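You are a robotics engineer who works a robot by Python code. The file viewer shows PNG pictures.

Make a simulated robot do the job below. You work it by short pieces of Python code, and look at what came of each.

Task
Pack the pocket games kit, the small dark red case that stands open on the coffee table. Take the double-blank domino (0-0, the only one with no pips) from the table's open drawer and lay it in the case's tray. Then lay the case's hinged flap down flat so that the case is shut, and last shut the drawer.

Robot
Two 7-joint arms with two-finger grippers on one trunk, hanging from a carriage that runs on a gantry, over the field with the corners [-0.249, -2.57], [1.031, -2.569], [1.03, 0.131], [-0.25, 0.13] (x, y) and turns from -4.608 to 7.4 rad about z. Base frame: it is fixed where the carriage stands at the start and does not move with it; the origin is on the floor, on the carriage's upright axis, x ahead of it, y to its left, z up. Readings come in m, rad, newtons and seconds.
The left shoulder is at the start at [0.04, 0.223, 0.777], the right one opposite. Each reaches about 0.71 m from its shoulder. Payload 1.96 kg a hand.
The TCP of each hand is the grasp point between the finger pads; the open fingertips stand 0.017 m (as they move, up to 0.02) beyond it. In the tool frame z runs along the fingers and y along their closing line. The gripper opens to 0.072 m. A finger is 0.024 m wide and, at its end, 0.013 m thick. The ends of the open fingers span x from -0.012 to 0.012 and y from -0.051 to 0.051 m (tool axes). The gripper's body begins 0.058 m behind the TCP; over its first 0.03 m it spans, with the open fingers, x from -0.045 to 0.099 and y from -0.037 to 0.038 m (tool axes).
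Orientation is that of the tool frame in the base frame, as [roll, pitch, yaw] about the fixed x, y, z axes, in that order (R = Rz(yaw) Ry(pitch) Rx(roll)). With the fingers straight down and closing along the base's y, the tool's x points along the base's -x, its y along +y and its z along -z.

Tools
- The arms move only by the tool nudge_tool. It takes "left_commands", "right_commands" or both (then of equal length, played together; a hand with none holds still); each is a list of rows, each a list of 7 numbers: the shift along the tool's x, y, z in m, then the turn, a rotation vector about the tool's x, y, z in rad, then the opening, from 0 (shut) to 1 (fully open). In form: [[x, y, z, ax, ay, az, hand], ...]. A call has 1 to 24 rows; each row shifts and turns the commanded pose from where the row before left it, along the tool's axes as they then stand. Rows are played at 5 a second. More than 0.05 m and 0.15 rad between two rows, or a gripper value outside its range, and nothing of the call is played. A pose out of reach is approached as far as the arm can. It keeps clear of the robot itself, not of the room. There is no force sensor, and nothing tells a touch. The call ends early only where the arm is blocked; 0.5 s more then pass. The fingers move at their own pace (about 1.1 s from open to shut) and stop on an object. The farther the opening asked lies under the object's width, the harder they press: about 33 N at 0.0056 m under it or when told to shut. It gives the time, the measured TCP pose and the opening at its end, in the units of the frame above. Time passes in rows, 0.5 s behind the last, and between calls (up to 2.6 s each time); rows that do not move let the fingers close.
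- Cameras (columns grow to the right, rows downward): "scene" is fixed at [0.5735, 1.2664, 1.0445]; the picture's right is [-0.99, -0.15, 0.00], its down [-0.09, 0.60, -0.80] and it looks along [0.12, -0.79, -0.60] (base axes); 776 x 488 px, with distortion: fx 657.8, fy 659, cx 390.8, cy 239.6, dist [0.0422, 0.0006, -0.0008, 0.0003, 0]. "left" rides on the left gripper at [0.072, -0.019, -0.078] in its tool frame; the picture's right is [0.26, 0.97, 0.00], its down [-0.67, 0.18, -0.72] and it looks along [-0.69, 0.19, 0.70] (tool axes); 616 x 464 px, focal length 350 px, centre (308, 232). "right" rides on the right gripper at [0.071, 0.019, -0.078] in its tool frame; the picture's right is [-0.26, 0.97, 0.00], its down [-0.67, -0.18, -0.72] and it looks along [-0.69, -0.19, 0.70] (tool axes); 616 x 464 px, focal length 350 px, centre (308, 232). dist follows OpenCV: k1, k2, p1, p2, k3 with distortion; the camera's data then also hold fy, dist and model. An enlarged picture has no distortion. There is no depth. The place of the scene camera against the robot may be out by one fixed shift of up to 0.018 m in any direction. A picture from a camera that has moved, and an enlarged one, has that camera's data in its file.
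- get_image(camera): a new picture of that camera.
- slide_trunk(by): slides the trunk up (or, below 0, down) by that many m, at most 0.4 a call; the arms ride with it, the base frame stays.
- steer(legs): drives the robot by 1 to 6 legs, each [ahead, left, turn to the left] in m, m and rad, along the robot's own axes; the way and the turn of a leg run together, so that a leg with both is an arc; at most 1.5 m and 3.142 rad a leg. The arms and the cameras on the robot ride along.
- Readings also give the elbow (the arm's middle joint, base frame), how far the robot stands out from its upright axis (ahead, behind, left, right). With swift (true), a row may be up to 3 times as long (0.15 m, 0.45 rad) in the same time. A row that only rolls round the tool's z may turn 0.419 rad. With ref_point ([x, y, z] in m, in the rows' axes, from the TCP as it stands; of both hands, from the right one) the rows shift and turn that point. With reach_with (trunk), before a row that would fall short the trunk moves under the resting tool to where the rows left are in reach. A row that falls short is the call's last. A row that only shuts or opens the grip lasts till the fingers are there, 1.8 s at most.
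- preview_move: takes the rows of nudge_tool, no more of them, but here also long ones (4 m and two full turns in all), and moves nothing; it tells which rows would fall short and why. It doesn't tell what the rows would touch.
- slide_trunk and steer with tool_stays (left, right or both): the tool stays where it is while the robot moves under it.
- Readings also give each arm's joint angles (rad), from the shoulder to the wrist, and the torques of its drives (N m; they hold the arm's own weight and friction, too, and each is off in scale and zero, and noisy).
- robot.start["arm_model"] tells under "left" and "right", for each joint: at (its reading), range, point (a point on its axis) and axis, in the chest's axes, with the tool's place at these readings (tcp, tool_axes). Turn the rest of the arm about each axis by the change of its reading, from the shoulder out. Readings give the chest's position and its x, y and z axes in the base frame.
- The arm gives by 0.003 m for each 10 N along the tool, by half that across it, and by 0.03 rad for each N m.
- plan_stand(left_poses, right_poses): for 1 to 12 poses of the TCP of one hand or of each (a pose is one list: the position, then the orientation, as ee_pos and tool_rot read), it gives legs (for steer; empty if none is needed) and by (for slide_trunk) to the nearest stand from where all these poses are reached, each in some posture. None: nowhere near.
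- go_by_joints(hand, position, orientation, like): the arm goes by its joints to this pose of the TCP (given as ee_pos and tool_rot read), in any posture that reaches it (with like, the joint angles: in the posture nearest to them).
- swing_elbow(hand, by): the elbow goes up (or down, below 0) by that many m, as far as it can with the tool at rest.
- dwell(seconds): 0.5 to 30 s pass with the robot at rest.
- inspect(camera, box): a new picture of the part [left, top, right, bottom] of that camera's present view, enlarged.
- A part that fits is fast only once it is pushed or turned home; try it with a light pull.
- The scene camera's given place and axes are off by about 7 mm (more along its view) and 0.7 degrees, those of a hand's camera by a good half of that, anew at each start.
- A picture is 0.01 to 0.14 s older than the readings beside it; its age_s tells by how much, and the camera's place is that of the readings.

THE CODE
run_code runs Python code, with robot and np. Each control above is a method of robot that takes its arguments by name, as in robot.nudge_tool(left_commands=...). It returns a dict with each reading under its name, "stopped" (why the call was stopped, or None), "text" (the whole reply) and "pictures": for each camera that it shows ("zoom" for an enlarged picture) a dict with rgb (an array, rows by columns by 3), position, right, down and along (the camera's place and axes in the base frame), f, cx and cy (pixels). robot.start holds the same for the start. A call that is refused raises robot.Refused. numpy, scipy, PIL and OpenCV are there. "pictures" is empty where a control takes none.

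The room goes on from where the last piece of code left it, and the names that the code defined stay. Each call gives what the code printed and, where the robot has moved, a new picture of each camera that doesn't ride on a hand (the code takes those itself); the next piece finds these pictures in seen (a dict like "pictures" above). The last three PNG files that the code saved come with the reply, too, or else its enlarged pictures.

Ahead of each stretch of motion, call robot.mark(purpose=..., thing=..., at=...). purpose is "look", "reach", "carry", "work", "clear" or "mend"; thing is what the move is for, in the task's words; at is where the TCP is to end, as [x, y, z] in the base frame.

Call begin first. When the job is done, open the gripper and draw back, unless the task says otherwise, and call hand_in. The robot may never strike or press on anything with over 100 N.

Request:
begin()

```text
The code runs in /workdir/runs/start0.
time_s: 0.0
left_ee_pos: [0.2526, 0.3172, 0.5554]
left_tool_rot: [-3.141, -0.001, 3.141]
left_gripper_width: 0.0721
left_joint angles: [2.665, 0.195, -0.368, 2.433, -0.003, -0.197, -0.414]
left_joint torques: [8.51, -2.51, 0.87, -1.88, 0.06, -0.11, -0.05]
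left_elbow: [0.1787, 0.284, 0.9931]
right_ee_pos: [0.308, 0.0426, 0.5918]
right_tool_rot: [3.141, 0.001, -3.14]
right_gripper_width: 0.072
right_joint angles: [2.18, -0.168, 1.147, 1.709, 0.958, -0.525, 0.34]
right_joint torques: [7.58, 3.94, 4.95, -3.57, 0.08, 0.0, -0.03]
right_elbow: [0.2532, -0.1534, 0.914]
trunk travel left (down, up): [-0.1, 0.74]
robot x, y, heading: [-0.0005, 0.0001, 0.002]
stands out: [0.354, 0.094, 0.368, 0.281]
chest position: [0.0007, 0.0001, 0.7774]
chest axes: [[1.0, 0.0, 0.0], [0.0, 1.0, 0.0], [0.0, 0.0, 1.0]]
at 0 s; pictures: scene
```

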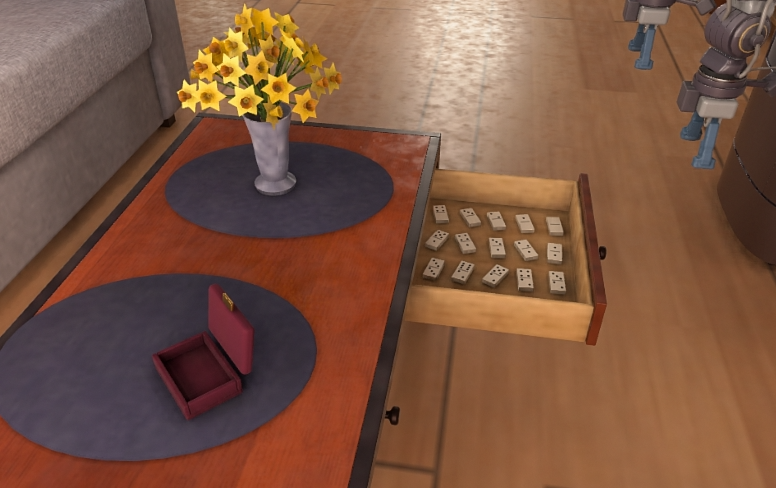

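```python
from PIL import Image
print(robot.start.keys())
print(robot.start['text'])
print(robot.start['arm_model'])
sc=robot.start['pictures']['scene']
print({k:v for k,v in sc.items() if k!='rgb'})
z1=robot.inspect(camera='scene',box=[410,165,620,350])
z2=robot.inspect(camera='scene',box=[130,270,290,430])
for n,z in (('z1',z1),('z2',z2)):
    p=z['pictures']['zoom']; print({k:v for k,v in p.items() if k!='rgb'},p['rgb'].shape)
    Image.fromarray(p['rgb']).save(n+'.png')
```

```text
dict_keys(['stopped', 'text', 'time_s', 'left_ee_pos', 'left_tool_rot', 'left_gripper_width', 'left_joint angles', 'left_joint torques', 'left_elbow', 'right_ee_pos', 'right_tool_rot', 'right_gripper_width', 'right_joint angles', 'right_joint torques', 'right_elbow', 'trunk travel left (down, up)', 'robot x, y, heading', 'stands out', 'chest position', 'chest axes', 'pictures', 'arm_model'])
time_s: 0.0
left_ee_pos: [0.2526, 0.3172, 0.5554]
left_tool_rot: [-3.141, -0.001, 3.141]
left_gripper_width: 0.0721
left_joint angles: [2.665, 0.195, -0.368, 2.433, -0.003, -0.197, -0.414]
left_joint torques: [8.51, -2.51, 0.87, -1.88, 0.06, -0.11, -0.05]
left_elbow: [0.1787, 0.284, 0.9931]
right_ee_pos: [0.308, 0.0426, 0.5918]
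right_tool_rot: [3.141, 0.001, -3.14]
right_gripper_width: 0.072
right_joint angles: [2.18, -0.168, 1.147, 1.709, 0.958, -0.525, 0.34]
right_joint torques: [7.58, 3.94, 4.95, -3.57, 0.08, 0.0, -0.03]
right_elbow: [0.2532, -0.1534, 0.914]
trunk travel left (down, up): [-0.1, 0.74]
robot x, y, heading: [-0.0005, 0.0001, 0.002]
stands out: [0.354, 0.094, 0.368, 0.281]
chest position: [0.0007, 0.0001, 0.7774]
chest axes: [[1.0, 0.0, 0.0], [0.0, 1.0, 0.0], [0.0, 0.0, 1.0]]
{'left': {'at': [2.66529, 0.19548, -0.36844, 2.43247, -0.00419, -0.19722, -0.41417], 'range': [[-1.15192, 2.96706], [-0.40143, 2.56563], [-2.56563, 2.56563], [0.03491, 2.51327], [-1.46608, 1.46608], [-2.00713, 2.00713], [-3.00197, 3.00197]], 'point': [[0.04, 0.1579, 0.0], [0.04, 0.2227, 0.0], [0.0752, 0.2379, 0.0682], [0.1793, 0.2831, 0.2136], [0.2405, 0.3109, 0.019], [0.2529, 0.3164, -0.0491], [0.2529, 0.3164, -0.1041]], 'axis': [[0.0, -1.0, 0.0], [-0.8887, 0.0, 0.4584], [-0.4497, -0.1943, -0.8718], [-0.4032, 0.9151, 0.0041], [0.8977, 0.3947, 0.196], [0.4025, -0.9154, 0.0], [0.0, 0.0, 1.0]], 'slides': [False, False, False, False, False, False, False], 'tcp': [0.2529, 0.3164, -0.2221], 'tool_axes': [[-1.0, 0.0, 0.0], [0.0, 1.0, 0.0], [0.0, 0.0, -1.0]]}, 'right': {'at': [2.18061, -0.1679, 1.14651, 1.70903, 0.95766, -0.52482, 0.34051], 'range': [[-1.15192, 2.96706], [-0.40143, 2.56563], [-2.56563, 2.56563], [0.03491, 2.51327], [-1.46608, 1.46608], [-2.00713, 2.00713], [-3.00197, 3.00197]], 'point': [[0.04, -0.1579, 0.0], [0.04, -0.2227, 0.0], [0.1032, -0.2096, 0.0442], [0.2537, -0.1542, 0.1354], [0.276, 0.0307, 0.0476], [0.3088, 0.0423, -0.0125], [0.3088, 0.0423, -0.0675]], 'axis': [[0.0, -1.0, 0.0], [0.5727, 0.0, -0.8197], [0.8082, 0.1672, 0.5647], [-0.5784, 0.4059, 0.7076], [-0.8158, -0.2893, -0.5008], [0.334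, -0.9426, 0.0005], [-0.0001, -0.0005, -1.0]], 'slides': [False, False, False, False, False, False, False], 'tcp': [0.3088, 0.0422, -0.1855], 'tool_axes': [[-1.0, 0.0, 0.0001], [0.0, 1.0, -0.0005], [-0.0001, -0.0005, -1.0]]}}
{'position': array([0.5735, 1.2664, 1.0445]), 'right': array([-0.988 , -0.1545,  0.    ]), 'down': array([-0.0934,  0.5975, -0.7964]), 'along': array([ 0.1231, -0.7869, -0.6047]), 'f': 657.8, 'cx': 390.8, 'cy': 239.6, 'fy': 659.0, 'dist': array([ 0.0422,  0.0006, -0.0008,  0.0003,  0.    ]), 'model': 'radial', 'age_s': 0.118}
{'position': array([0.5735, 1.2664, 1.0445]), 'right': array([-0.988 , -0.1545,  0.    ]), 'down': array([-0.0934,  0.5975, -0.7964]), 'along': array([ 0.1231, -0.7869, -0.6047]), 'f': 1738.2, 'cx': 61.4, 'cy': 196.4, 'age_s': 0.118} (487, 776, 3)
{'position': array([0.5735, 1.2664, 1.0445]), 'right': array([-0.988 , -0.1545,  0.    ]), 'down': array([-0.0934,  0.5975, -0.7964]), 'along': array([ 0.1231, -0.7869, -0.6047]), 'f': 2014.6, 'cx': 938.6, 'cy': -92.7, 'age_s': 0.118} (487, 776, 3)
at 0 s; pictures: z1.png, z2.png
```

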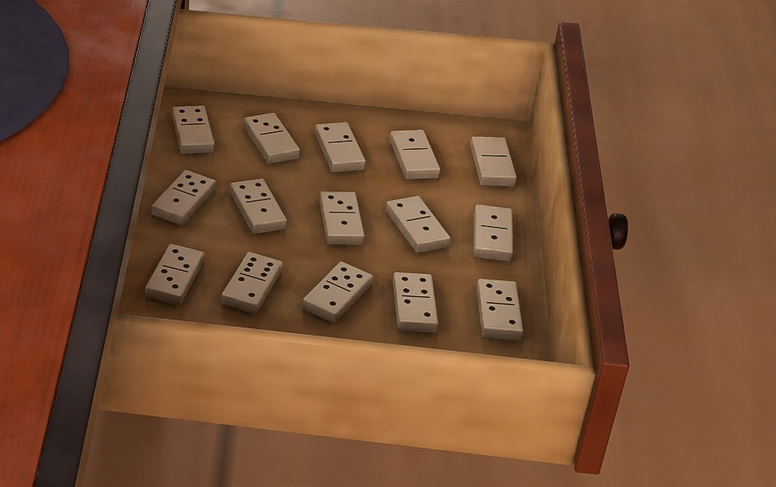

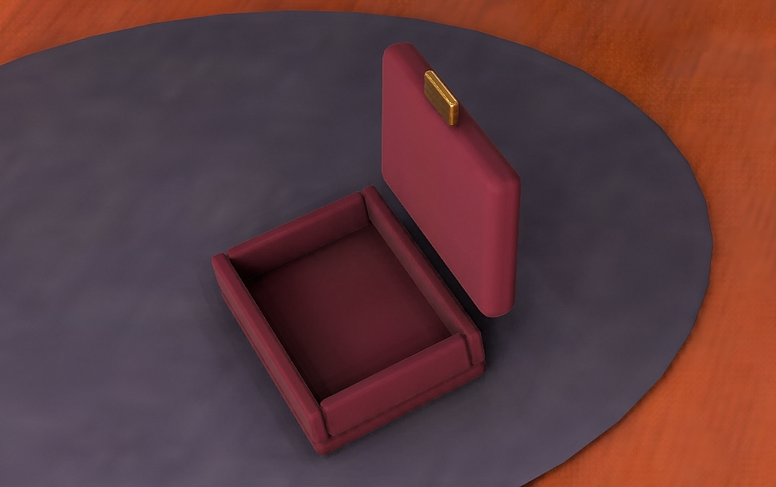

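```python
L0=robot.get_image(camera='left'); R0=robot.get_image(camera='right')
Image.fromarray(L0['pictures']['left']['rgb']).save('l0.png')
Image.fromarray(R0['pictures']['right']['rgb']).save('r0.png')
print(L0['text'])
for p in (L0['pictures']['left'],R0['pictures']['right']):print({k:v for k,v in p.items() if k!='rgb'})
```

```text
taken
{'position': array([0.1803, 0.2978, 0.6332]), 'right': array([-2.626e-01,  9.649e-01,  7.000e-04]), 'down': array([0.6747, 0.1831, 0.715 ]), 'along': array([ 0.6898,  0.1882, -0.6991]), 'f': 350.5, 'cx': 308.0, 'cy': 232.0, 'age_s': 0.039}
{'position': array([0.2363, 0.0613, 0.669 ]), 'right': array([ 2.616e-01,  9.652e-01, -5.000e-04]), 'down': array([ 0.6736, -0.1823,  0.7162]), 'along': array([ 0.6912, -0.1877, -0.6978]), 'f': 350.5, 'cx': 308.0, 'cy': 232.0, 'age_s': 0.035}
at 0 s; pictures: l0.png, r0.png
```

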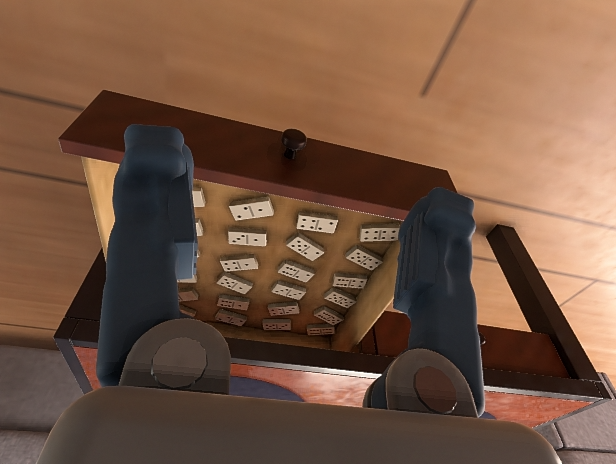

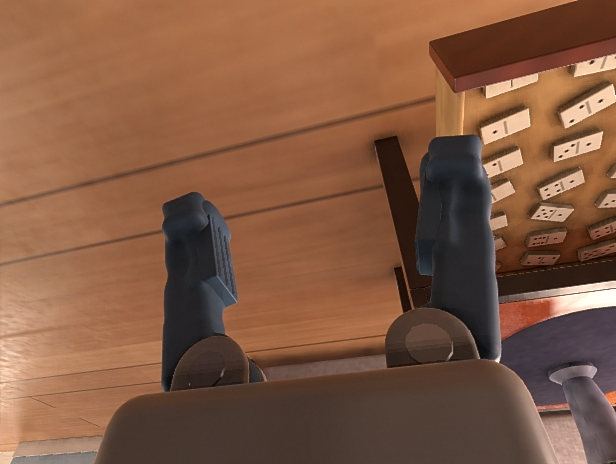

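```python
import cv2
from scipy.spatial.transform import Rotation as Rot
def ray(p,u,v):
    if p.get('dist') is not None:
        K=np.array([[p['f'],0,p['cx']],[0,p.get('fy',p['f']),p['cy']],[0,0,1]])
        x,y=cv2.undistortPoints(np.array([[[u,v]]],float),K,np.array(p['dist']))[0,0]
    else:
        x=(u-p['cx'])/p['f']; y=(v-p['cy'])/p.get('fy',p['f'])
    d=np.array(p['right'])*x+np.array(p['down'])*y+np.array(p['along'])
    return np.array(p['position']),d/np.linalg.norm(d)
def onz(p,u,v,z):
    o,d=ray(p,u,v); return o+d*(z-o[2])/d[2]
def proj(p,P):
    q=np.array(P)-p['position']; x=q@p['right']/(q@p['along']); y=q@p['down']/(q@p['along'])
    if p.get('dist') is not None:
        k1,k2,p1,p2,k3=p['dist']; r2=x*x+y*y; s=1+k1*r2+k2*r2*r2
        x,y=x*s+2*p1*x*y+p2*(r2+2*x*x), y*s+p1*(r2+2*y*y)+2*p2*x*y
    return np.array([p['cx']+p['f']*x,p['cy']+p.get('fy',p['f'])*y])
def tri(*obs):
    A=np.zeros((3,3));b=np.zeros(3);rs=[]
    for p,u,v in obs:
        o,d=ray(p,u,v);M=np.eye(3)-np.outer(d,d);A+=M;b+=M@o;rs.append((o,M))
    X=np.linalg.solve(A,b)
    return X,[round(float(np.linalg.norm(M@(X-o))),4) for o,M in rs]
def zoom(cam,box,name):
    p=robot.inspect(camera=cam,box=box)['pictures']['zoom']
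    Image.fromarray(p['rgb']).save(name+'.png'); return p
np.set_printoptions(precision=4,suppress=True)
Z1=z1['pictures']['zoom'];Z2=z2['pictures']['zoom']
l0=L0['pictures']['left'];r0=R0['pictures']['right']
Z3=zoom('scene',[500,190,620,270],'z3')
Z4=zoom('left',[40,70,480,360],'z4')
Z5=zoom('right',[400,0,616,170],'z5')
```

```text
at 0 s; pictures: z3.png, z4.png, z5.png
```

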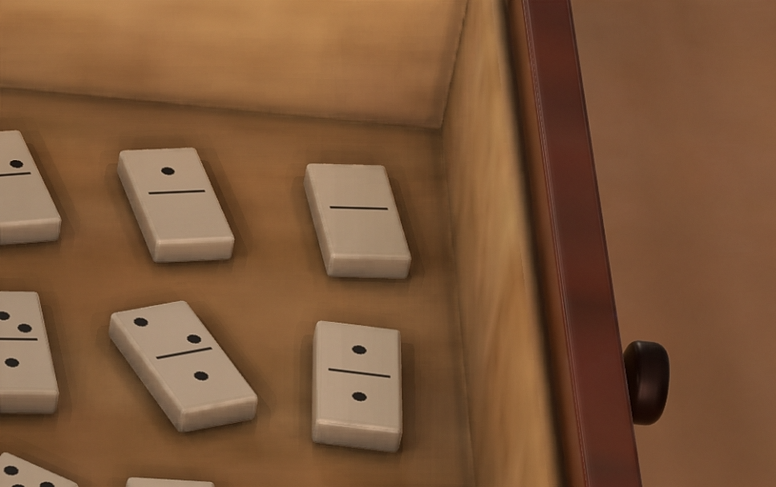

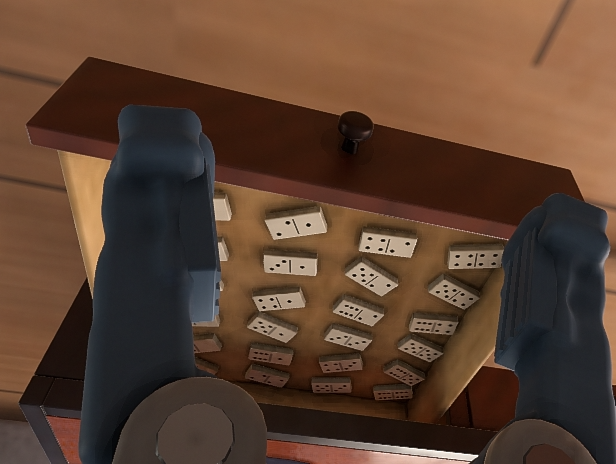

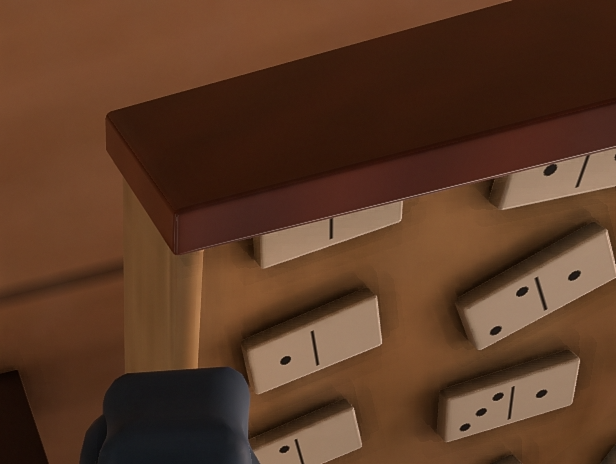

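```python
print('1-0 pip',tri((Z3,167,171),(Z5,285,360)))
print('2-1 single',tri((Z3,201,376),(Z5,574,276)),tri((Z3,201,376),(Z4,307,225)),tri((Z4,307,225),(Z5,574,276)))
print('2-1 a',tri((Z3,141,322),(Z5,495,330)),tri((Z3,141,322),(Z4,278,235)),tri((Z4,278,235),(Z5,495,330)))
print('2-1 b',tri((Z3,194,339),(Z5,522,291)),tri((Z3,194,339),(Z4,287,222)),tri((Z4,287,222),(Z5,522,291)))
print('front top outer R',tri((Z1,578,24),(Z5,175,212)),tri((Z1,578,24),(Z4,27,125)),tri((Z5,175,212),(Z4,27,125)))
print('front top inner R',tri((Z1,560,23),(Z5,176,254)),tri((Z1,560,23),(Z4,30,144)),tri((Z5,176,254),(Z4,30,144)))
print('front bottom outer R',tri((Z5,108,115),(Z4,89,58)))
print('front bottom outer L',tri((Z1,598,473),(Z4,570,170)))
print('knob',tri((Z3,660,382),(Z4,355,125)))
Z6=zoom('scene',[380,110,480,190],'z6')
Z7=zoom('left',[30,300,250,420],'z7')
Z8=zoom('right',[420,250,616,464],'z8')
```

```text
1-0 pip (array([0.4837, 0.2099, 0.3158]), [0.0021, 0.0021])
2-1 single (array([0.4746, 0.3129, 0.3154]), [0.0025, 0.0025]) (array([0.4724, 0.3158, 0.3158]), [0.0003, 0.0003]) (array([0.4807, 0.3168, 0.3082]), [0.0013, 0.0013])
2-1 a (array([0.4916, 0.2894, 0.3154]), [0.0022, 0.0022]) (array([0.49  , 0.2931, 0.3166]), [0.0001, 0.0001]) (array([0.4984, 0.2932, 0.3086]), [0.0006, 0.0006])
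2-1 b (array([0.4762, 0.2953, 0.3154]), [0.0023, 0.0023]) (array([0.4741, 0.2984, 0.3156]), [0.0007, 0.0007]) (array([0.4823, 0.2991, 0.3078]), [0.0014, 0.0014])
front top outer R (array([0.3739, 0.1449, 0.3854]), [0.0033, 0.0033]) (array([0.372 , 0.1478, 0.3865]), [0.0012, 0.0012]) (array([0.3774, 0.1444, 0.3829]), [0.0011, 0.0011])
front top inner R (array([0.3867, 0.1455, 0.3856]), [0.0035, 0.0035]) (array([0.3848, 0.1471, 0.3863]), [0.0017, 0.0017]) (array([0.3895, 0.1444, 0.3848]), [0.0012, 0.0012])
front bottom outer R (array([0.3772, 0.1452, 0.2967]), [0.0021, 0.0021])
front bottom outer L (array([0.3715, 0.5152, 0.3001]), [0.0021, 0.0021])
knob (array([0.3495, 0.331 , 0.342 ]), [0.0013, 0.0013])
at 0 s; pictures: z6.png, z7.png, z8.png
```

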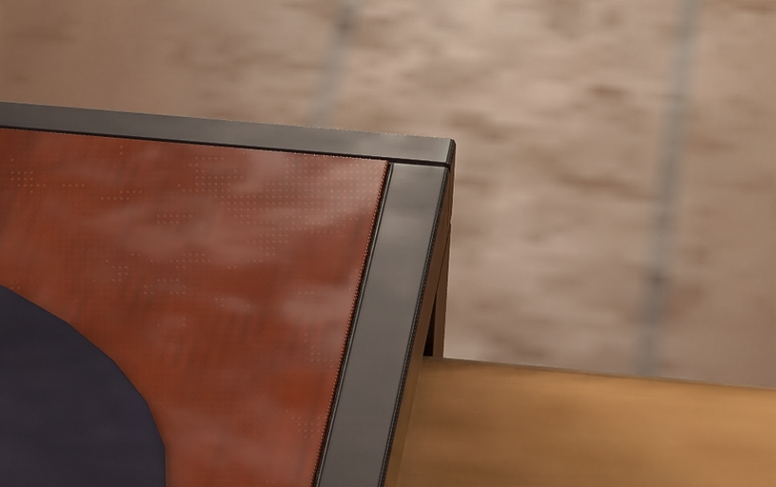

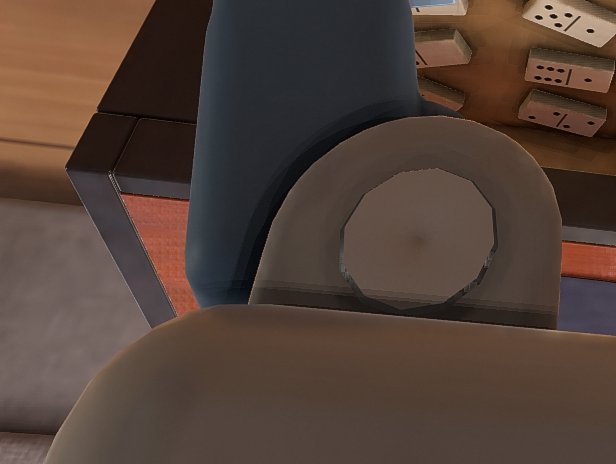

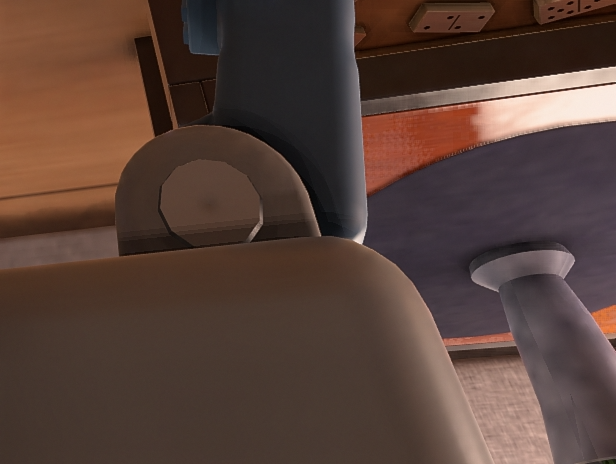

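```python
print('table corner',tri((Z6,454,140),(Z7,66,168)))
print('wood corner',tri((Z6,387,161),(Z7,121,194)))
print('vase foot', tri((sc,275,184),(Z8,522,262)))
for z in (0.313,0.316):
    c=[onz(Z3,u,v,z) for u,v in ((305,164),(385,165),(411,258),(328,257))]
    print(z,np.array(c),np.mean(c,0),[np.linalg.norm(c[i]-c[(i+1)%4]) for i in range(4)])
    print(onz(Z3,330,207,z),onz(Z3,387,209,z))
    print('1-1',np.array([onz(Z3,u,v,z) for u,v in ((316,320),(401,328),(402,433),(313,424))]))
    print('1-0',np.array([onz(Z3,u,v,z) for u,v in ((118,150),(196,147),(233,237),(153,241))]))
print('floor corner',onz(Z3,441,128,0.306),onz(Z3,0,88,0.306),onz(Z3,471,480,0.306))
print('front wall inner top', onz(Z1,535,42,0.378),onz(Z1,553,42,0.378),onz(Z1,180,12,0.378),onz(Z1,592,370,0.378))
Z9=zoom('scene',[140,320,260,425],'z9')
Z10=zoom('scene',[190,275,275,385],'z10')
```

```text
table corner (array([0.6559, 0.0966, 0.4211]), [0.001, 0.001])
wood corner (array([0.6756, 0.1156, 0.4217]), [0.0012, 0.0012])
vase foot (array([0.9218, 0.3381, 0.4256]), [0.0026, 0.0026])
0.313 [[0.4387 0.1974 0.313 ]
 [0.4138 0.1941 0.313 ]
 [0.4083 0.2429 0.313 ]
 [0.4333 0.2463 0.313 ]] [0.4235 0.2202 0.313 ] [np.float64(0.02508888617424242), np.float64(0.049167744678772766), np.float64(0.025229334148985993), np.float64(0.04920699707514421)]
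[0.4318 0.2197 0.313 ] [0.4143 0.218  0.313 ]
1-1 [[0.4379 0.279  0.313 ]
 [0.413  0.2791 0.313 ]
 [0.4152 0.3297 0.313 ]
 [0.4404 0.3294 0.313 ]]
1-0 [[0.4969 0.1987 0.313 ]
 [0.4725 0.1932 0.313 ]
 [0.4618 0.2403 0.313 ]
 [0.486  0.2462 0.313 ]]
0.316 [[0.4393 0.2018 0.316 ]
 [0.4145 0.1984 0.316 ]
 [0.409  0.2471 0.316 ]
 [0.4339 0.2505 0.316 ]] [0.4241 0.2244 0.316 ] [np.float64(0.024985992587745146), np.float64(0.04896609979287201), np.float64(0.025125864562592293), np.float64(0.04900519120880724)]
[0.4323 0.224  0.316 ] [0.415  0.2223 0.316 ]
1-1 [[0.4385 0.2831 0.316 ]
 [0.4137 0.2831 0.316 ]
 [0.4159 0.3335 0.316 ]
 [0.441  0.3333 0.316 ]]
1-0 [[0.4973 0.2031 0.316 ]
 [0.473  0.1976 0.316 ]
 [0.4622 0.2445 0.316 ]
 [0.4864 0.2504 0.316 ]]
floor corner [0.3935 0.16   0.306 ] [0.5345 0.1588 0.306 ] [0.3952 0.3395 0.306 ]
front wall inner top [0.4015 0.1654 0.378 ] [0.3887 0.1634 0.378 ] [0.6575 0.1635 0.378 ] [0.3905 0.5121 0.378 ]
at 0 s; pictures: z9.png, z10.png
```

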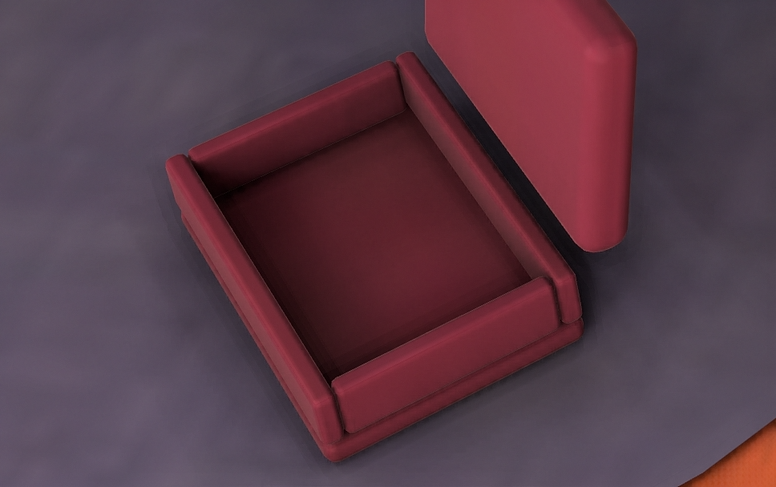

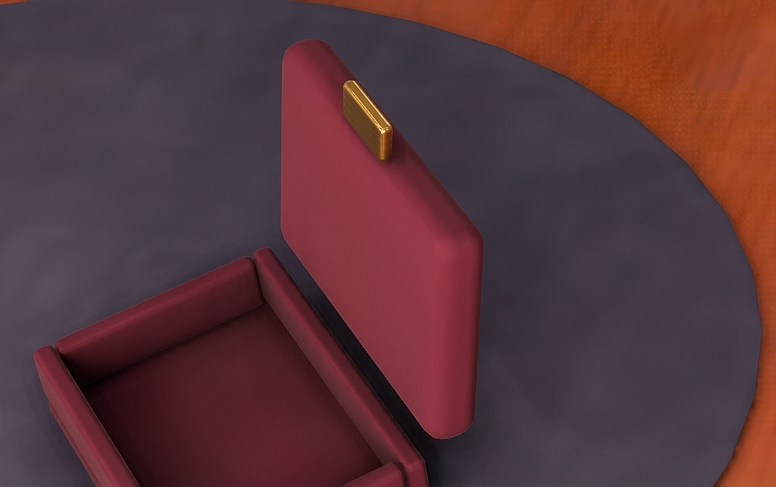

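```python
from scipy.optimize import least_squares
zb=0.424
# case frame: origin centre bottom; a = toward the front (away from hinge), b = along hinge
def cf(x,a,b,h):
    c,s=np.cos(x[2]),np.sin(x[2]); return np.array([x[0]+a*c-b*s,x[1]+a*s+b*c,zb+h])
obs=[((1,-1,1),Z9,165,158),((-1,-1,1),Z9,412,49),((-1,1,1),Z9,579,279),((1,1,1),Z9,326,412),((1,1,0),Z9,332,467),((-1,1,0),Z9,585,337)]
def res(x):
    return np.concatenate([proj(p,cf(x,s[0]*x[3]/2,s[1]*x[4]/2,s[2]*x[5]))-[u,v] for s,p,u,v in obs])
f=least_squares(res,[0.85,0.78,0.5,0.08,0.1,0.03]);CX=f.x;print(CX,np.degrees(CX[2]),res(CX))
# flap: corners
obs2=[((0,1,0),Z10,434,440),((0,1,1),Z10,477,428),((1,1,1),Z10,485,232),((1,1,0),Z10,440,250),((1,-1,0),Z10,282,50),((1,-1,1),Z10,320,33),((0,-1,0),Z10,280,237)]
def fl(y,s):
    a0,h0,th,L,W,T=y
    d=np.array([np.cos(th),np.sin(th)]); n=np.array([-np.sin(th),np.cos(th)])
    q=np.array([a0,h0])+d*L*s[0]+n*T*s[2]
    return cf(CX,q[0],s[1]*W/2,q[1])
def res2(y): return np.concatenate([proj(p,fl(y,s))-[u,v] for s,p,u,v in obs2])
g=least_squares(res2,[-0.045,0.035,1.8,0.08,0.1,0.012]);FY=g.x;print(FY,np.degrees(FY[2]),res2(FY))
for s,_,_,_ in obs2: print(s,fl(FY,s))
print('inner floor', [onz(Z9,u,v,zb+0.006) for u,v in((408,112),(222,197))])
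print('inner top', [onz(Z9,u,v,zb+CX[5]) for u,v in((396,68),(192,157),(542,277),(335,378))])
print('vase top',proj(sc,[0.92,0.338,0.6]),proj(sc,[0.92,0.338,0.7]))
```

```text
[0.887  0.7713 0.7914 0.0683 0.1021 0.021 ] 45.34472739950953 [ 1.5253  0.8046 -2.0827 -0.3722 -1.3637  2.2855 -5.9212 -0.686   4.1037
 -0.9049  3.852  -1.087 ]
[-0.0382  0.025   1.7415  0.0664  0.0962  0.0124] 99.78237402555081 [-0.4522  2.7367 -0.7502 -0.826  -1.333   2.1585 -0.936  -1.3981 -1.3894
 -3.1184  3.201   2.2951  1.9791 -2.027 ]
(0, 1, 0) [0.826  0.7779 0.449 ]
(0, 1, 1) [0.8174 0.7692 0.4469]
(1, 1, 1) [0.8094 0.7612 0.5123]
(1, 1, 0) [0.818  0.7699 0.5144]
(1, -1, 0) [0.8865 0.7023 0.5144]
(1, -1, 1) [0.8779 0.6936 0.5123]
(0, -1, 0) [0.8944 0.7103 0.449 ]
inner floor [array([0.899 , 0.7204, 0.43  ]), array([0.9362, 0.7576, 0.43  ])]
inner top [array([0.9004, 0.7186, 0.445 ]), array([0.9411, 0.758 , 0.445 ]), array([0.8361, 0.7829, 0.445 ]), array([0.8752, 0.8213, 0.445 ])]
vase top [264.7624  91.5701] [256.6716  28.2158]
at 0 s; pictures: none, as the robot has not moved
```

```python
Z11=zoom('scene',[600,0,776,180],'z11')
Z12=zoom('scene',[160,0,360,210],'z12')
Z13=zoom('scene',[620,0,776,300],'z13')
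print([onz(sc,u,v,0) for u,v in((718,195),(735,232),(776,266))])
for u,v in ((178,95),(342,75),(255,8),(240,115),(305,115),(285,15),(205,45)):
    o,d=ray(sc,u,v); t=(0.338-o[1])/d[1]; print(u,v,o+t*d)
```

```text
[array([-0.1022, -0.4433,  0.    ]), array([-0.1046, -0.2649,  0.    ]), array([-0.1665, -0.1326,  0.    ])]
178 95 [1.067 0.338 0.583]
342 75 [0.7939 0.338  0.6362]
255 8 [0.9186 0.338  0.7295]
240 115 [0.9671 0.338  0.5559]
305 115 [0.8578 0.338  0.5647]
285 15 [0.8745 0.338  0.722 ]
205 45 [1.0056 0.338  0.6692]
at 0 s; pictures: z11.png, z12.png, z13.png
```

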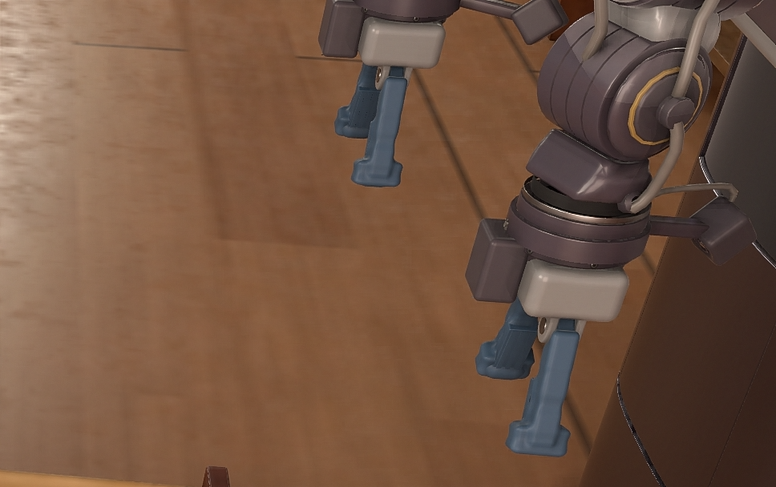

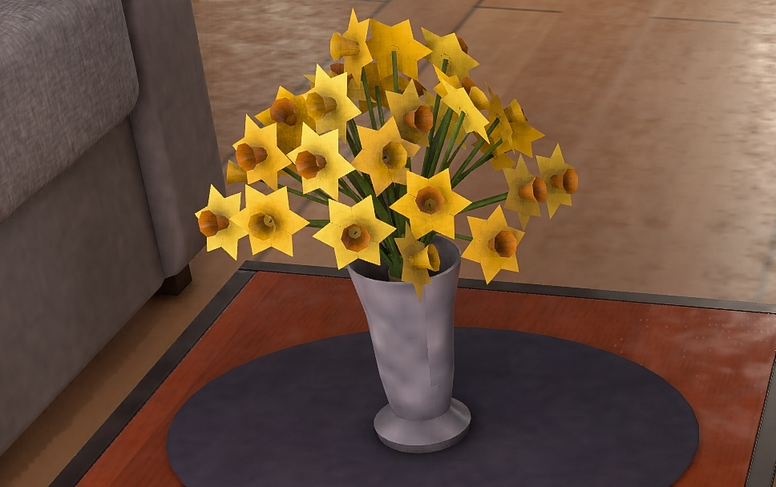

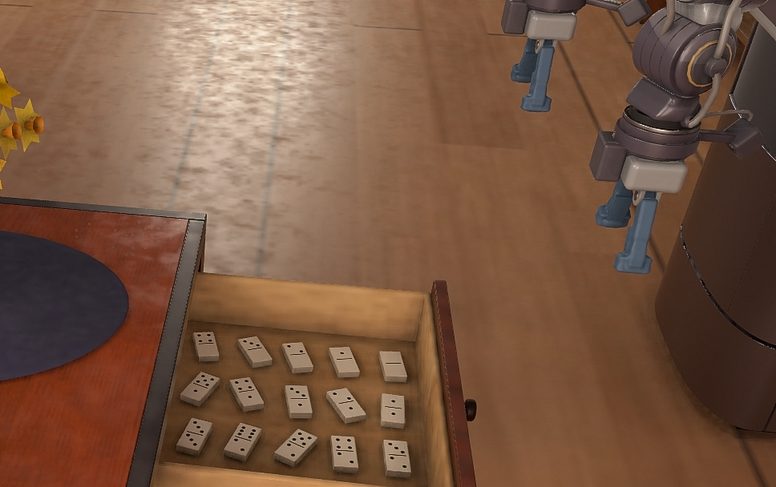

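```python
for z in (0,0.1,0.2,0.3,0.4,0.5,0.6,0.7): print(z,proj(sc,[0,0,z]),proj(sc,[0.1,0,z]))
for p,u,v in ((Z11,765,5),(Z11,700,160),(Z11,620,380),(Z11,583,485),(Z13,655,310),(Z13,680,230),(Z13,700,390),(Z13,735,425),(Z13,770,432)):
    o,d=ray(p,u,v); t=-(o[:2]@d[:2])/(d[:2]@d[:2]); X=o+t*d; print(u,v,X,np.linalg.norm(X[:2]), [onz(p,u,v,z)[:2] for z in (0.15,0.2)])
def Rtool(yaw,tilt=0,cam_far=False):
    # yaw: horizontal 'ahead' direction; tilt>0: wrist leans toward ahead
    B=np.diag([-1.,1,-1]) if not cam_far else np.diag([1.,-1,-1])
    return Rot.from_euler('z',yaw).as_matrix()@Rot.from_euler('y',tilt).as_matrix()@B
def pose(p,R): return list(map(float,p))+list(map(float,Rot.from_matrix(R).as_euler('xyz')))
d2r=np.radians
for nm,ps in (('dom near',[pose([0.424,0.222,0.325],Rtool(d2r(6.4),d2r(20)))]),('dom far',[pose([0.424,0.222,0.325],Rtool(d2r(6.4),d2r(12),True))]),
  ('case near',[pose([0.887,0.771,0.449],Rtool(d2r(45),d2r(20)))]),('case near10',[pose([0.887,0.771,0.449],Rtool(d2r(45),d2r(10)))]),('case far',[pose([0.887,0.771,0.449],Rtool(d2r(45),0,True))]),
  ('case far12',[pose([0.887,0.771,0.449],Rtool(d2r(45),d2r(12),True))]),('case far-12',[pose([0.887,0.771,0.449],Rtool(d2r(45),d2r(-12),True))])):
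    try:
        r=robot.plan_stand(left_poses=ps); print(nm,r['text'])
    except Exception as e: print(nm,'ERR',e)
```

```text
0 [716.1932 294.5134] [671.0526 290.0188]
0.1 [729.5672 261.3159] [682.4233 256.9993]
0.2 [744.185  225.2653] [694.8364 221.1791]
0.3 [760.2411 185.9426] [708.4522 182.1528]
0.4 [777.9743 142.8359] [723.4675 139.427 ]
0.5 [797.6818  95.3128] [740.126   92.3936]
0.6 [819.7385  42.5803] [758.7343  40.2935]
0.7 [844.6245 -16.3706] [779.6834 -17.8363]
765 5 [ 0.0617 -0.0245  0.6656] 0.06641435111346242 [array([-0.6348, -1.7815]), array([-0.5673, -1.6111])]
700 160 [ 0.0673 -0.0263  0.5585] 0.07225001584581893 [array([-0.3583, -1.1131]), array([-0.3062, -0.9801])]
620 380 [ 0.0687 -0.0268  0.3859] 0.0737752920701017 [array([-0.1121, -0.4901]), array([-0.0738, -0.3919])]
583 485 [ 0.0687 -0.0268  0.2931] 0.07379710315835723 [array([-0.0274, -0.2731]), array([ 0.0062, -0.187 ])]
655 310 [ 0.067  -0.0262  0.2644] 0.07194617004908689 [array([-0.0073, -0.2159]), array([ 0.0251, -0.133 ])]
680 230 [ 0.0703 -0.0274  0.3828] 0.07546700073111867 [array([-0.1066, -0.4824]), array([-0.0686, -0.3847])]
700 390 [-0.0118  0.0055  0.165 ] 0.01299681189053529 [array([-0.0217, -0.016 ]), array([0.0115, 0.0557])]
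735 425 [-0.0602  0.0309  0.1309] 0.06769768836471639 [array([-0.047 ,  0.0567]), array([-0.0123,  0.1243])]
770 432 [-0.0948  0.0522  0.1405] 0.10816441990948845 [array([-0.0878,  0.0649]), array([-0.0508,  0.132 ])]
dom near legs: [[0.075, 0.0, 0.0]]
by: -0.1
dom far legs: [[0.075, 0.0, 0.0]]
by: -0.1
case near legs: [[0.7501, 0.1305, 0.0]]
by: 0.0
case near10 legs: [[0.6751, 0.1305, 0.0]]
by: -0.1
case far legs: [[0.6751, 0.1305, 0.0]]
by: -0.1
case far12 legs: [[0.7501, 0.1305, 0.0]]
by: 0.0
case far-12 legs: [[0.6751, 0.1305, 0.0]]
by: -0.1
at 0 s; pictures: scene
```

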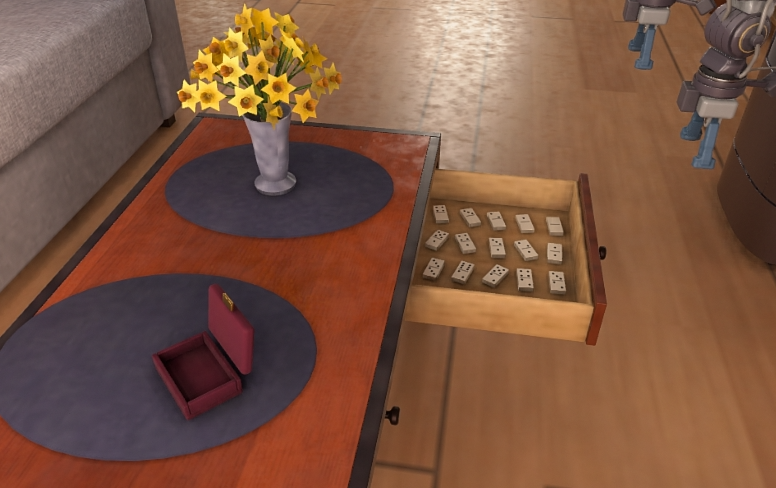

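```python
Z14=zoom('scene',[656,150,776,300],'z14')
Z15=zoom('scene',[686,0,776,110],'z15')
AM=robot.start['arm_model']
def fk(q,hand='left'):
    m=AM[hand]; T=np.eye(4); pts=[]
    for i in range(7):
        p=np.array(m['point'][i]); a=np.array(m['axis'][i]); a=a/np.linalg.norm(a)
        pts.append(T[:3,:3]@p+T[:3,3])
        R=Rot.from_rotvec(a*(q[i]-m['at'][i])).as_matrix(); M=np.eye(4); M[:3,:3]=R; M[:3,3]=p-R@p; T=T@M
    return T[:3,:3]@np.array(m['tcp'])+T[:3,3], T[:3,:3]@np.array(m['tool_axes']).T, np.array(pts)
print(fk(AM['left']['at']))
print(fk([0,0,0,0.035,0,0,0]))
```

```text
(array([ 0.2529,  0.3164, -0.2221]), array([[-1.,  0.,  0.],
       [ 0.,  1.,  0.],
       [ 0.,  0., -1.]]), array([[ 0.04  ,  0.1579,  0.    ],
       [ 0.04  ,  0.2227,  0.    ],
       [ 0.0752,  0.2379,  0.0682],
       [ 0.1793,  0.2831,  0.2136],
       [ 0.2405,  0.3109,  0.019 ],
       [ 0.2529,  0.3164, -0.0491],
       [ 0.2529,  0.3164, -0.1041]]))
(array([ 0.0244,  0.2227, -0.7077]), array([[-0.9994,  0.0001, -0.0349],
       [ 0.0001,  1.    ,  0.    ],
       [ 0.0349,  0.    , -0.9994]]), array([[ 0.04  ,  0.1579,  0.    ],
       [ 0.04  ,  0.2227,  0.    ],
       [ 0.04  ,  0.2227, -0.0782],
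       [ 0.0123,  0.2227, -0.2606],
       [ 0.0329,  0.2227, -0.4654],
       [ 0.0305,  0.2227, -0.5348],
       [ 0.0286,  0.2227, -0.5898]]))
at 0 s; pictures: z14.png, z15.png
```

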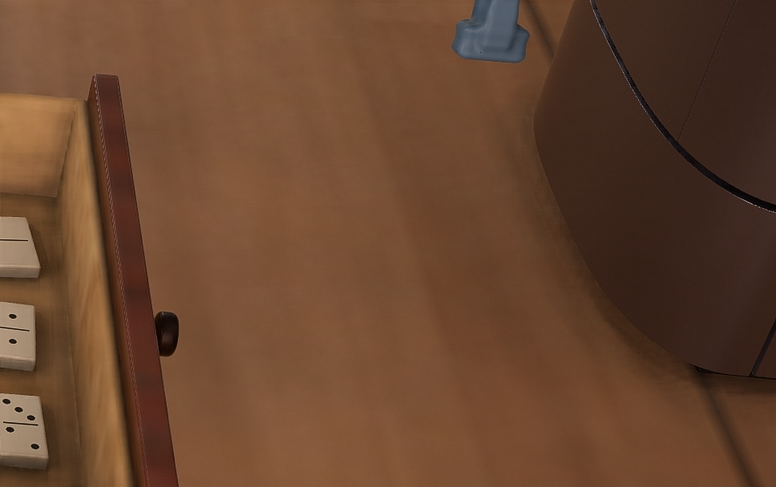

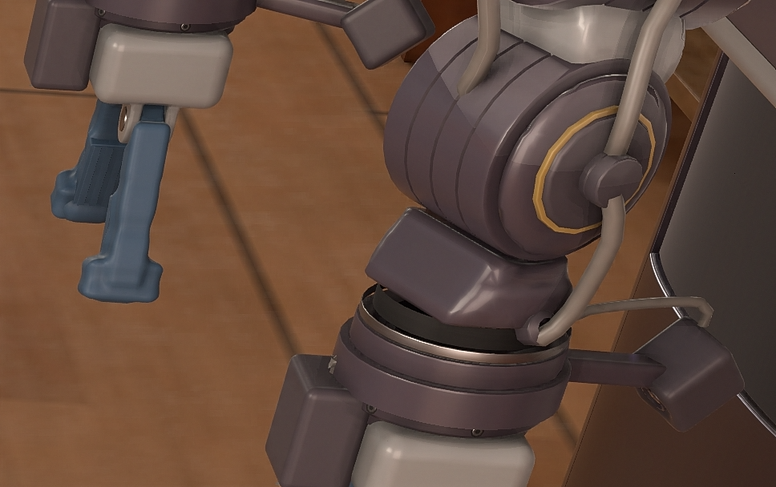

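```python
def RR(e): return Rot.from_euler('xyz',e).as_matrix()
state=robot.start
def cur(st=None,hand='left'):
    st=st or state
    return np.array(st[hand+'_ee_pos'],float),RR(st[hand+'_tool_rot'])
def rows_from(p,R,wps):
    rows=[]
    for p1,R1,g in wps:
        p1=np.array(p1,float)
        rows.append([float(x) for x in list(R.T@(p1-p))+list(Rot.from_matrix(R.T@R1).as_rotvec())+[g]])
        p,R=p1,R1
    return rows
def prev(wps,p=None,R=None):
    if p is None: p,R=cur()
    try: return robot.preview_move(left_commands=rows_from(p,R,wps))['text']
    except Exception as e: return 'ERR '+str(e)
Rg=Rtool(d2r(6.4),d2r(12))
print(prev([([0.427,0.222,0.43],Rg,0.9),([0.427,0.222,0.329],Rg,0.9)]))
def Rcase(al,ga=0,dyaw=0):
    # camera on far side; wrist leans al toward flap (-a) and ga toward -b
    return Rot.from_euler('z',CX[2]+dyaw).as_matrix()@Rot.from_euler('y',-al).as_matrix()@Rot.from_euler('x',ga).as_matrix()@np.diag([1.,-1,-1])
print(-Rcase(d2r(10),d2r(10))[:,2])
off=np.array([0.75,0.131,0.198])
for al,ga in ((20,10),(13,0),(10,10),(8,8),(13,8),(5,10)):
    T=cf(CX,0.011,-0.002,0.029)-off
    Rm=Rtool(d2r(-45),0)
    print(al,ga,prev([([0.2,0.5,0.5],Rm,0.9),(T+[0,-0.03,0.12],Rcase(d2r(al),d2r(ga)),0.9),(T,Rcase(d2r(al),d2r(ga)),0.9)]))
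```

```text
every row is in reach
[ 0.0033 -0.2437  0.9698]
20 10 every row is in reach
13 0 every row is in reach
10 10 every row is in reach
8 8 left hand would fall short: row 3 (row 3: joint 7 at its end (1 is at the shoulder); short by 0.005 m and 0.0 rad; another posture of the arm reaches the last pose; with reach_with the robot looks for a place from which the rows are in reach)
13 8 every row is in reach
5 10 left hand would fall short: row 3 (row 3: joint 7 at its end (1 is at the shoulder); short by 0.008 m and 0.0 rad; the last pose is in reach with the trunk moved by -0.1 m; with reach_with the robot looks for a place from which the rows are in reach)
at 0 s; pictures: scene
```

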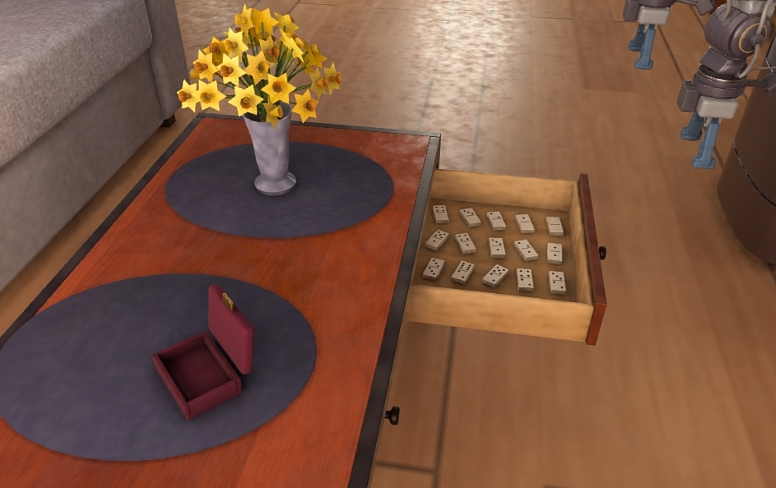

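```python
rng_=np.array(AM['left']['range'])
def ik(p,R,q0,w=1e-3):
    def r(q):
        t,Rr,_=fk(q); return np.concatenate([t-p,0.2*Rot.from_matrix(R.T@Rr).as_rotvec(),w*(q-q0)])
    s=least_squares(r,np.clip(q0,rng_[:,0]+1e-3,rng_[:,1]-1e-3),bounds=(rng_[:,0],rng_[:,1]))
    return s.x,np.linalg.norm(s.fun[:6])
q0=np.array(AM['left']['at'])
print('dom',ik(np.array([0.427,0.222,0.329-0.777]),Rg,q0))
rs=np.random.RandomState(0)
T=cf(CX,0.011,-0.002,0.029)-np.array([0.75,0.131,0.975])
for i in range(14):
    q,e=ik(T,Rcase(d2r(13),d2r(3)),rs.uniform(rng_[:,0],rng_[:,1]),1e-4)
    print(q.round(2),round(e,4),fk(q)[2][3])
# trunk bottom edge
pts=[(535,125),(545,175),(570,235),(600,295),(640,338),(700,368),(770,378)]
for z in (0.2,0.22,0.24,0.26): print(z,[tuple(onz(Z14,u,v,z)[:2].round(3).tolist()) for u,v in pts])
seam=[(592,5),(612,50),(640,103),(680,152),(725,188),(772,208)]
for z in (0.34,0.36,0.38): print(z,[tuple(onz(Z14,u,v,z)[:2].round(3).tolist()) for u,v in seam])
```

```text
dom (array([ 1.4404,  0.0271,  0.0557,  0.8846,  0.0476, -0.7641,  0.0537]), np.float64(3.697065105838879e-05))
[2.97 2.22 0.04 0.54 0.66 0.14 1.16] 0.015 [ 0.0402  0.4313 -0.1587]
[2.97 2.22 0.04 0.54 0.66 0.14 1.16] 0.015 [ 0.0402  0.4313 -0.1586]
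[ 0.09  0.72 -2.02  0.28  0.33  0.71 -0.16] 0.0 [ 0.0685  0.4128 -0.1781]
[ 0.33  1.04  1.25  0.44 -0.04 -0.42  2.54] 0.0 [ 0.0824  0.4335 -0.1498]
[ 0.31  0.93  0.58  0.2  -0.49 -0.35 -3.  ] 0.0032 [ 0.07    0.422  -0.1675]
[ 0.31  0.93  0.58  0.2  -0.49 -0.35 -3.  ] 0.0032 [ 0.0699  0.422  -0.1675]
[ 0.31  0.93  0.58  0.2  -0.49 -0.35 -3.  ] 0.0032 [ 0.0699  0.422  -0.1675]
[ 0.24  1.    1.77  0.34  0.28 -0.42  2.07] 0.0 [ 0.0839  0.4271 -0.158 ]
[ 0.28  0.8  -1.52  0.03 -0.23  0.62 -1.  ] 0.0 [ 0.0832  0.4296 -0.1549]
[ 0.32  0.67 -1.47  0.3  -0.32  0.73 -1.13] 0.0 [ 0.0957  0.4066 -0.1782]
[ 0.31  0.93  0.58  0.2  -0.49 -0.35 -3.  ] 0.0032 [ 0.0699  0.422  -0.1675]
[ 0.11  0.76 -2.07  0.19  0.34  0.66 -0.13] 0.0 [ 0.0723  0.4197 -0.1698]
[ 0.32  0.69 -1.45  0.27 -0.33  0.71 -1.15] 0.0 [ 0.0951  0.4097 -0.1751]
[ 0.31  0.93  0.58  0.2  -0.49 -0.35 -3.  ] 0.0032 [ 0.0699  0.422  -0.1675]
0.2 [(0.022, -0.145), (0.03, -0.079), (0.03, -0.007), (0.028, 0.06), (0.014, 0.103), (-0.014, 0.129), (-0.054, 0.132)]
0.22 [(0.035, -0.112), (0.043, -0.047), (0.043, 0.023), (0.04, 0.088), (0.027, 0.13), (-0.001, 0.156), (-0.039, 0.159)]
0.24 [(0.048, -0.078), (0.056, -0.016), (0.056, 0.053), (0.053, 0.117), (0.041, 0.158), (0.013, 0.182), (-0.024, 0.186)]
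0.26 [(0.061, -0.045), (0.069, 0.016), (0.069, 0.084), (0.066, 0.146), (0.054, 0.186), (0.027, 0.209), (-0.01, 0.213)]
0.34 [(0.043, -0.068), (0.045, -0.01), (0.045, 0.053), (0.036, 0.106), (0.021, 0.142), (0.001, 0.159)]
0.36 [(0.058, -0.031), (0.06, 0.026), (0.06, 0.087), (0.051, 0.139), (0.037, 0.174), (0.017, 0.19)]
0.38 [(0.073, 0.007), (0.075, 0.062), (0.075, 0.122), (0.066, 0.172), (0.052, 0.206), (0.033, 0.222)]
at 0 s; pictures: none, as the robot has not moved
```

```python
Z16=zoom('scene',[665,55,776,175],'z16')
p,R=cur()
im=Image.fromarray(Z16['rgb']).resize((1552,974),Image.LANCZOS); a=np.array(im).copy()
def P2(pp,X,s=2): return tuple(int(round(v)) for v in (proj(pp,X)+0.5)*s-0.5)
for x in np.arange(-0.06,0.101,0.02):
    cv2.line(a,P2(Z16,p+R@[x,0,0.02]),P2(Z16,p+R@[x,0,-0.12]),(0,255,0),1)
    cv2.putText(a,'%.2f'%x,P2(Z16,p+R@[x,0,0.03]),0,0.4,(255,255,255),1)
for z in np.arange(-0.12,0.021,0.02):
    cv2.line(a,P2(Z16,p+R@[-0.06,0,z]),P2(Z16,p+R@[0.1,0,z]),(0,255,0),1)
    cv2.putText(a,'%.2f'%z,P2(Z16,p+R@[-0.085,0,z]),0,0.4,(255,255,255),1)
for sy in (-1,1):
    for x in (-0.012,0.012):
        for y in (0.036,0.051):
            cv2.circle(a,P2(Z16,p+R@[x,sy*y,0.017]),3,(255,0,0),-1)
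cv2.circle(a,P2(Z16,p+R@[0.072,-0.019,-0.078]),4,(255,255,0),-1)
Image.fromarray(a).save('g.png')
```

```text
at 0 s; pictures: z16.png, g.png
```

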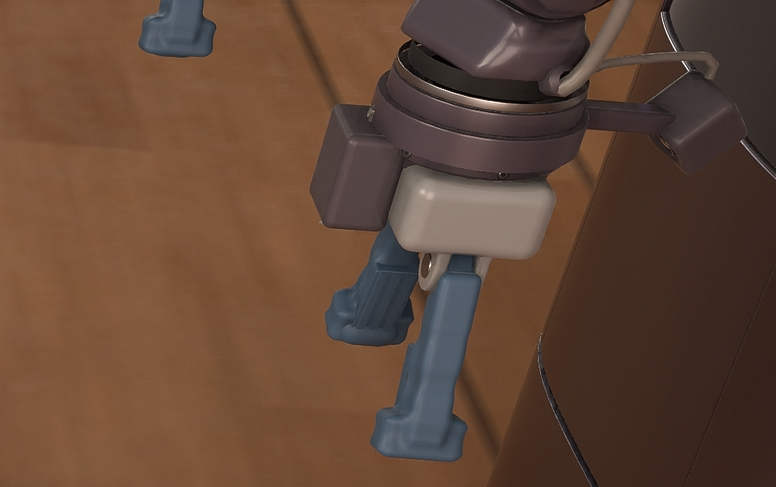

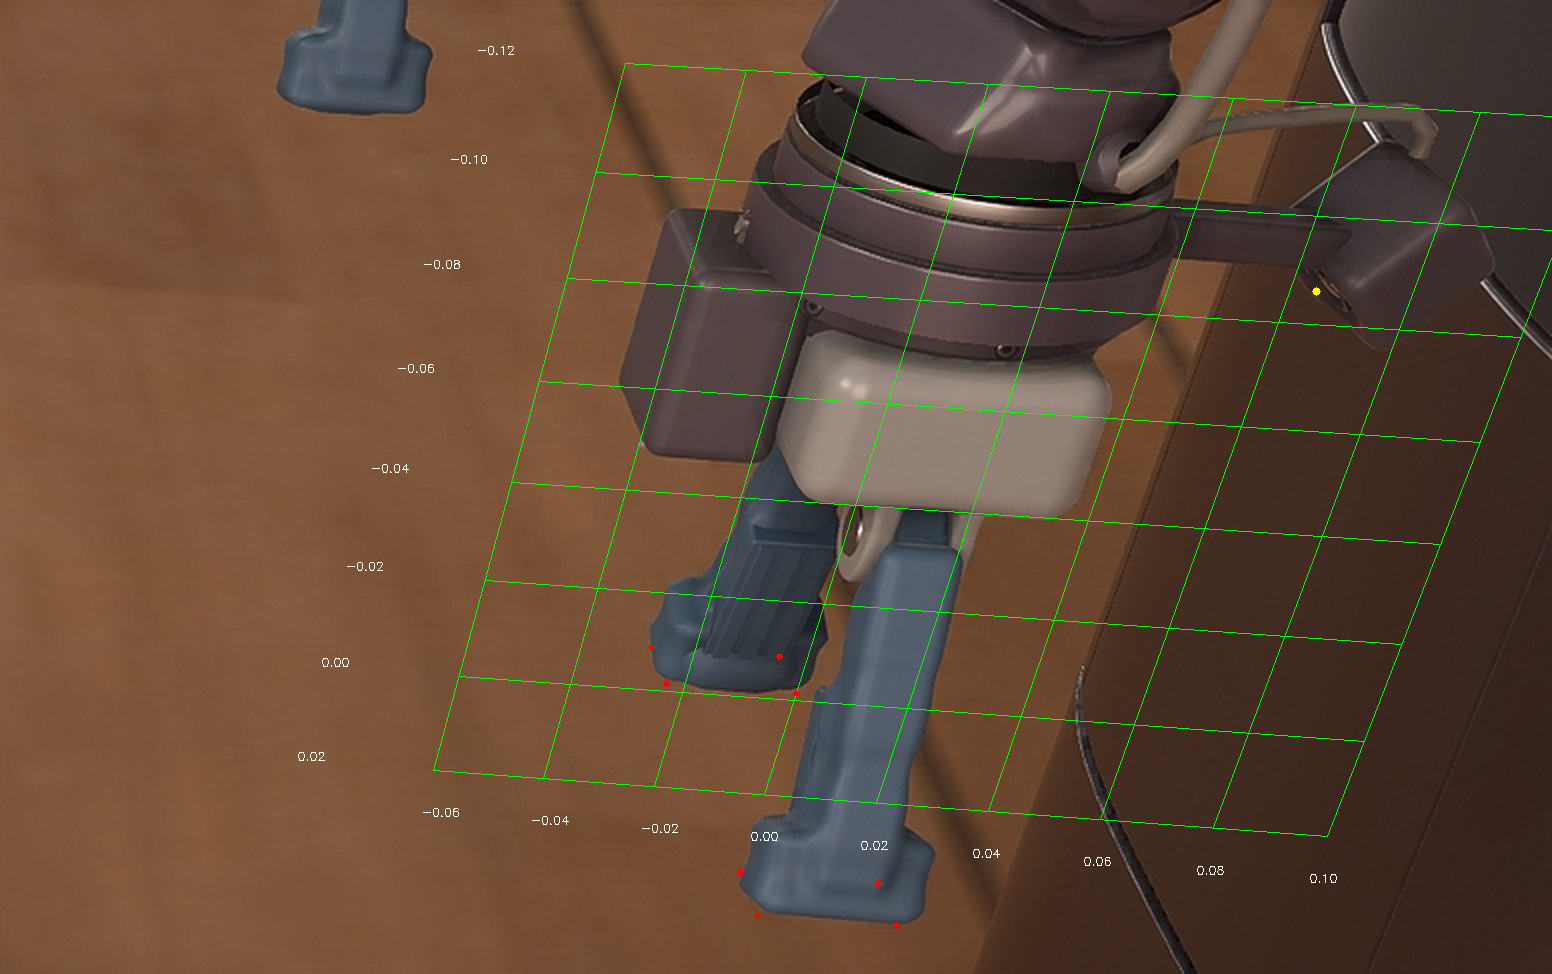

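```python
from scipy.spatial.transform import Slerp
from scipy.interpolate import PchipInterpolator
def path(wps,p0,R0,g0,vmax=0.035,wmax=0.11,nmin=2,n=None):
    P=np.array([p0]+[w[0] for w in wps],float); Rs=Rot.from_matrix([R0]+[w[1] for w in wps]); G=[g0]+[w[2] for w in wps]
    seg=[max(np.linalg.norm(P[i+1]-P[i])/vmax,(Rs[i].inv()*Rs[i+1]).magnitude()/wmax,1e-3) for i in range(len(wps))]
    s=np.concatenate([[0],np.cumsum(seg)])
    N=n or max(nmin,int(np.ceil(s[-1]+1)))
    v=np.ones(N)
    if N>=4: v[0]=0.55; v[-1]=0.4
    if N>=7: v[-2]=0.8
    t=np.cumsum(v)/v.sum()*s[-1]; t[-1]=s[-1]
    f=PchipInterpolator(s,P) if len(wps)>1 else (lambda x:P[0]+(P[1]-P[0])*x/s[-1])
    sl=Slerp(s,Rs)
    return [(f(x),sl(x).as_matrix(),float(np.interp(x,s,G))) for x in t]
grip=1.0
def go(wps,dry=False,**k):
    global state,grip
    p,R=cur(); pts=path(wps,p,R,grip,**k); rows=rows_from(p,R,pts)
    assert len(rows)<=24,len(rows)
    if dry: print(len(rows),robot.preview_move(left_commands=rows)['text']); return pts
    state=robot.nudge_tool(left_commands=rows); grip=wps[-1][2]
    p1,R1=cur(); print(len(rows),'rows; stopped',state['stopped'],'pos',p1,'err',p1-wps[-1][0],np.degrees(Rot.from_matrix(R1@wps[-1][1].T).as_rotvec()),'w',state['left_gripper_width'],'chest',state['chest position'],'q',state['left_joint angles'])
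    return state
Rg=Rtool(d2r(6.4),0)
robot.mark(purpose='reach',thing='double-blank domino',at=[0.425,0.222,0.328])
go([([0.425,0.222,0.435],Rg,0.92)])
l1=robot.get_image(camera='left')['pictures']['left']; Image.fromarray(l1['rgb']).save('l1.png')
Z17=zoom('scene',[480,60,660,260],'z17')
```

```text
8 rows; stopped None pos [0.4246 0.2213 0.4337] err [-0.0004 -0.0007 -0.0013] [-0.1476 -0.0166 -0.0062] w 0.0662 chest [0.0006, 0.0002, 0.7774] q [1.95, 0.035, 0.054, 1.546, 0.066, -0.403, 0.072]
at 2 s; pictures: scene, l1.png, z17.png
```

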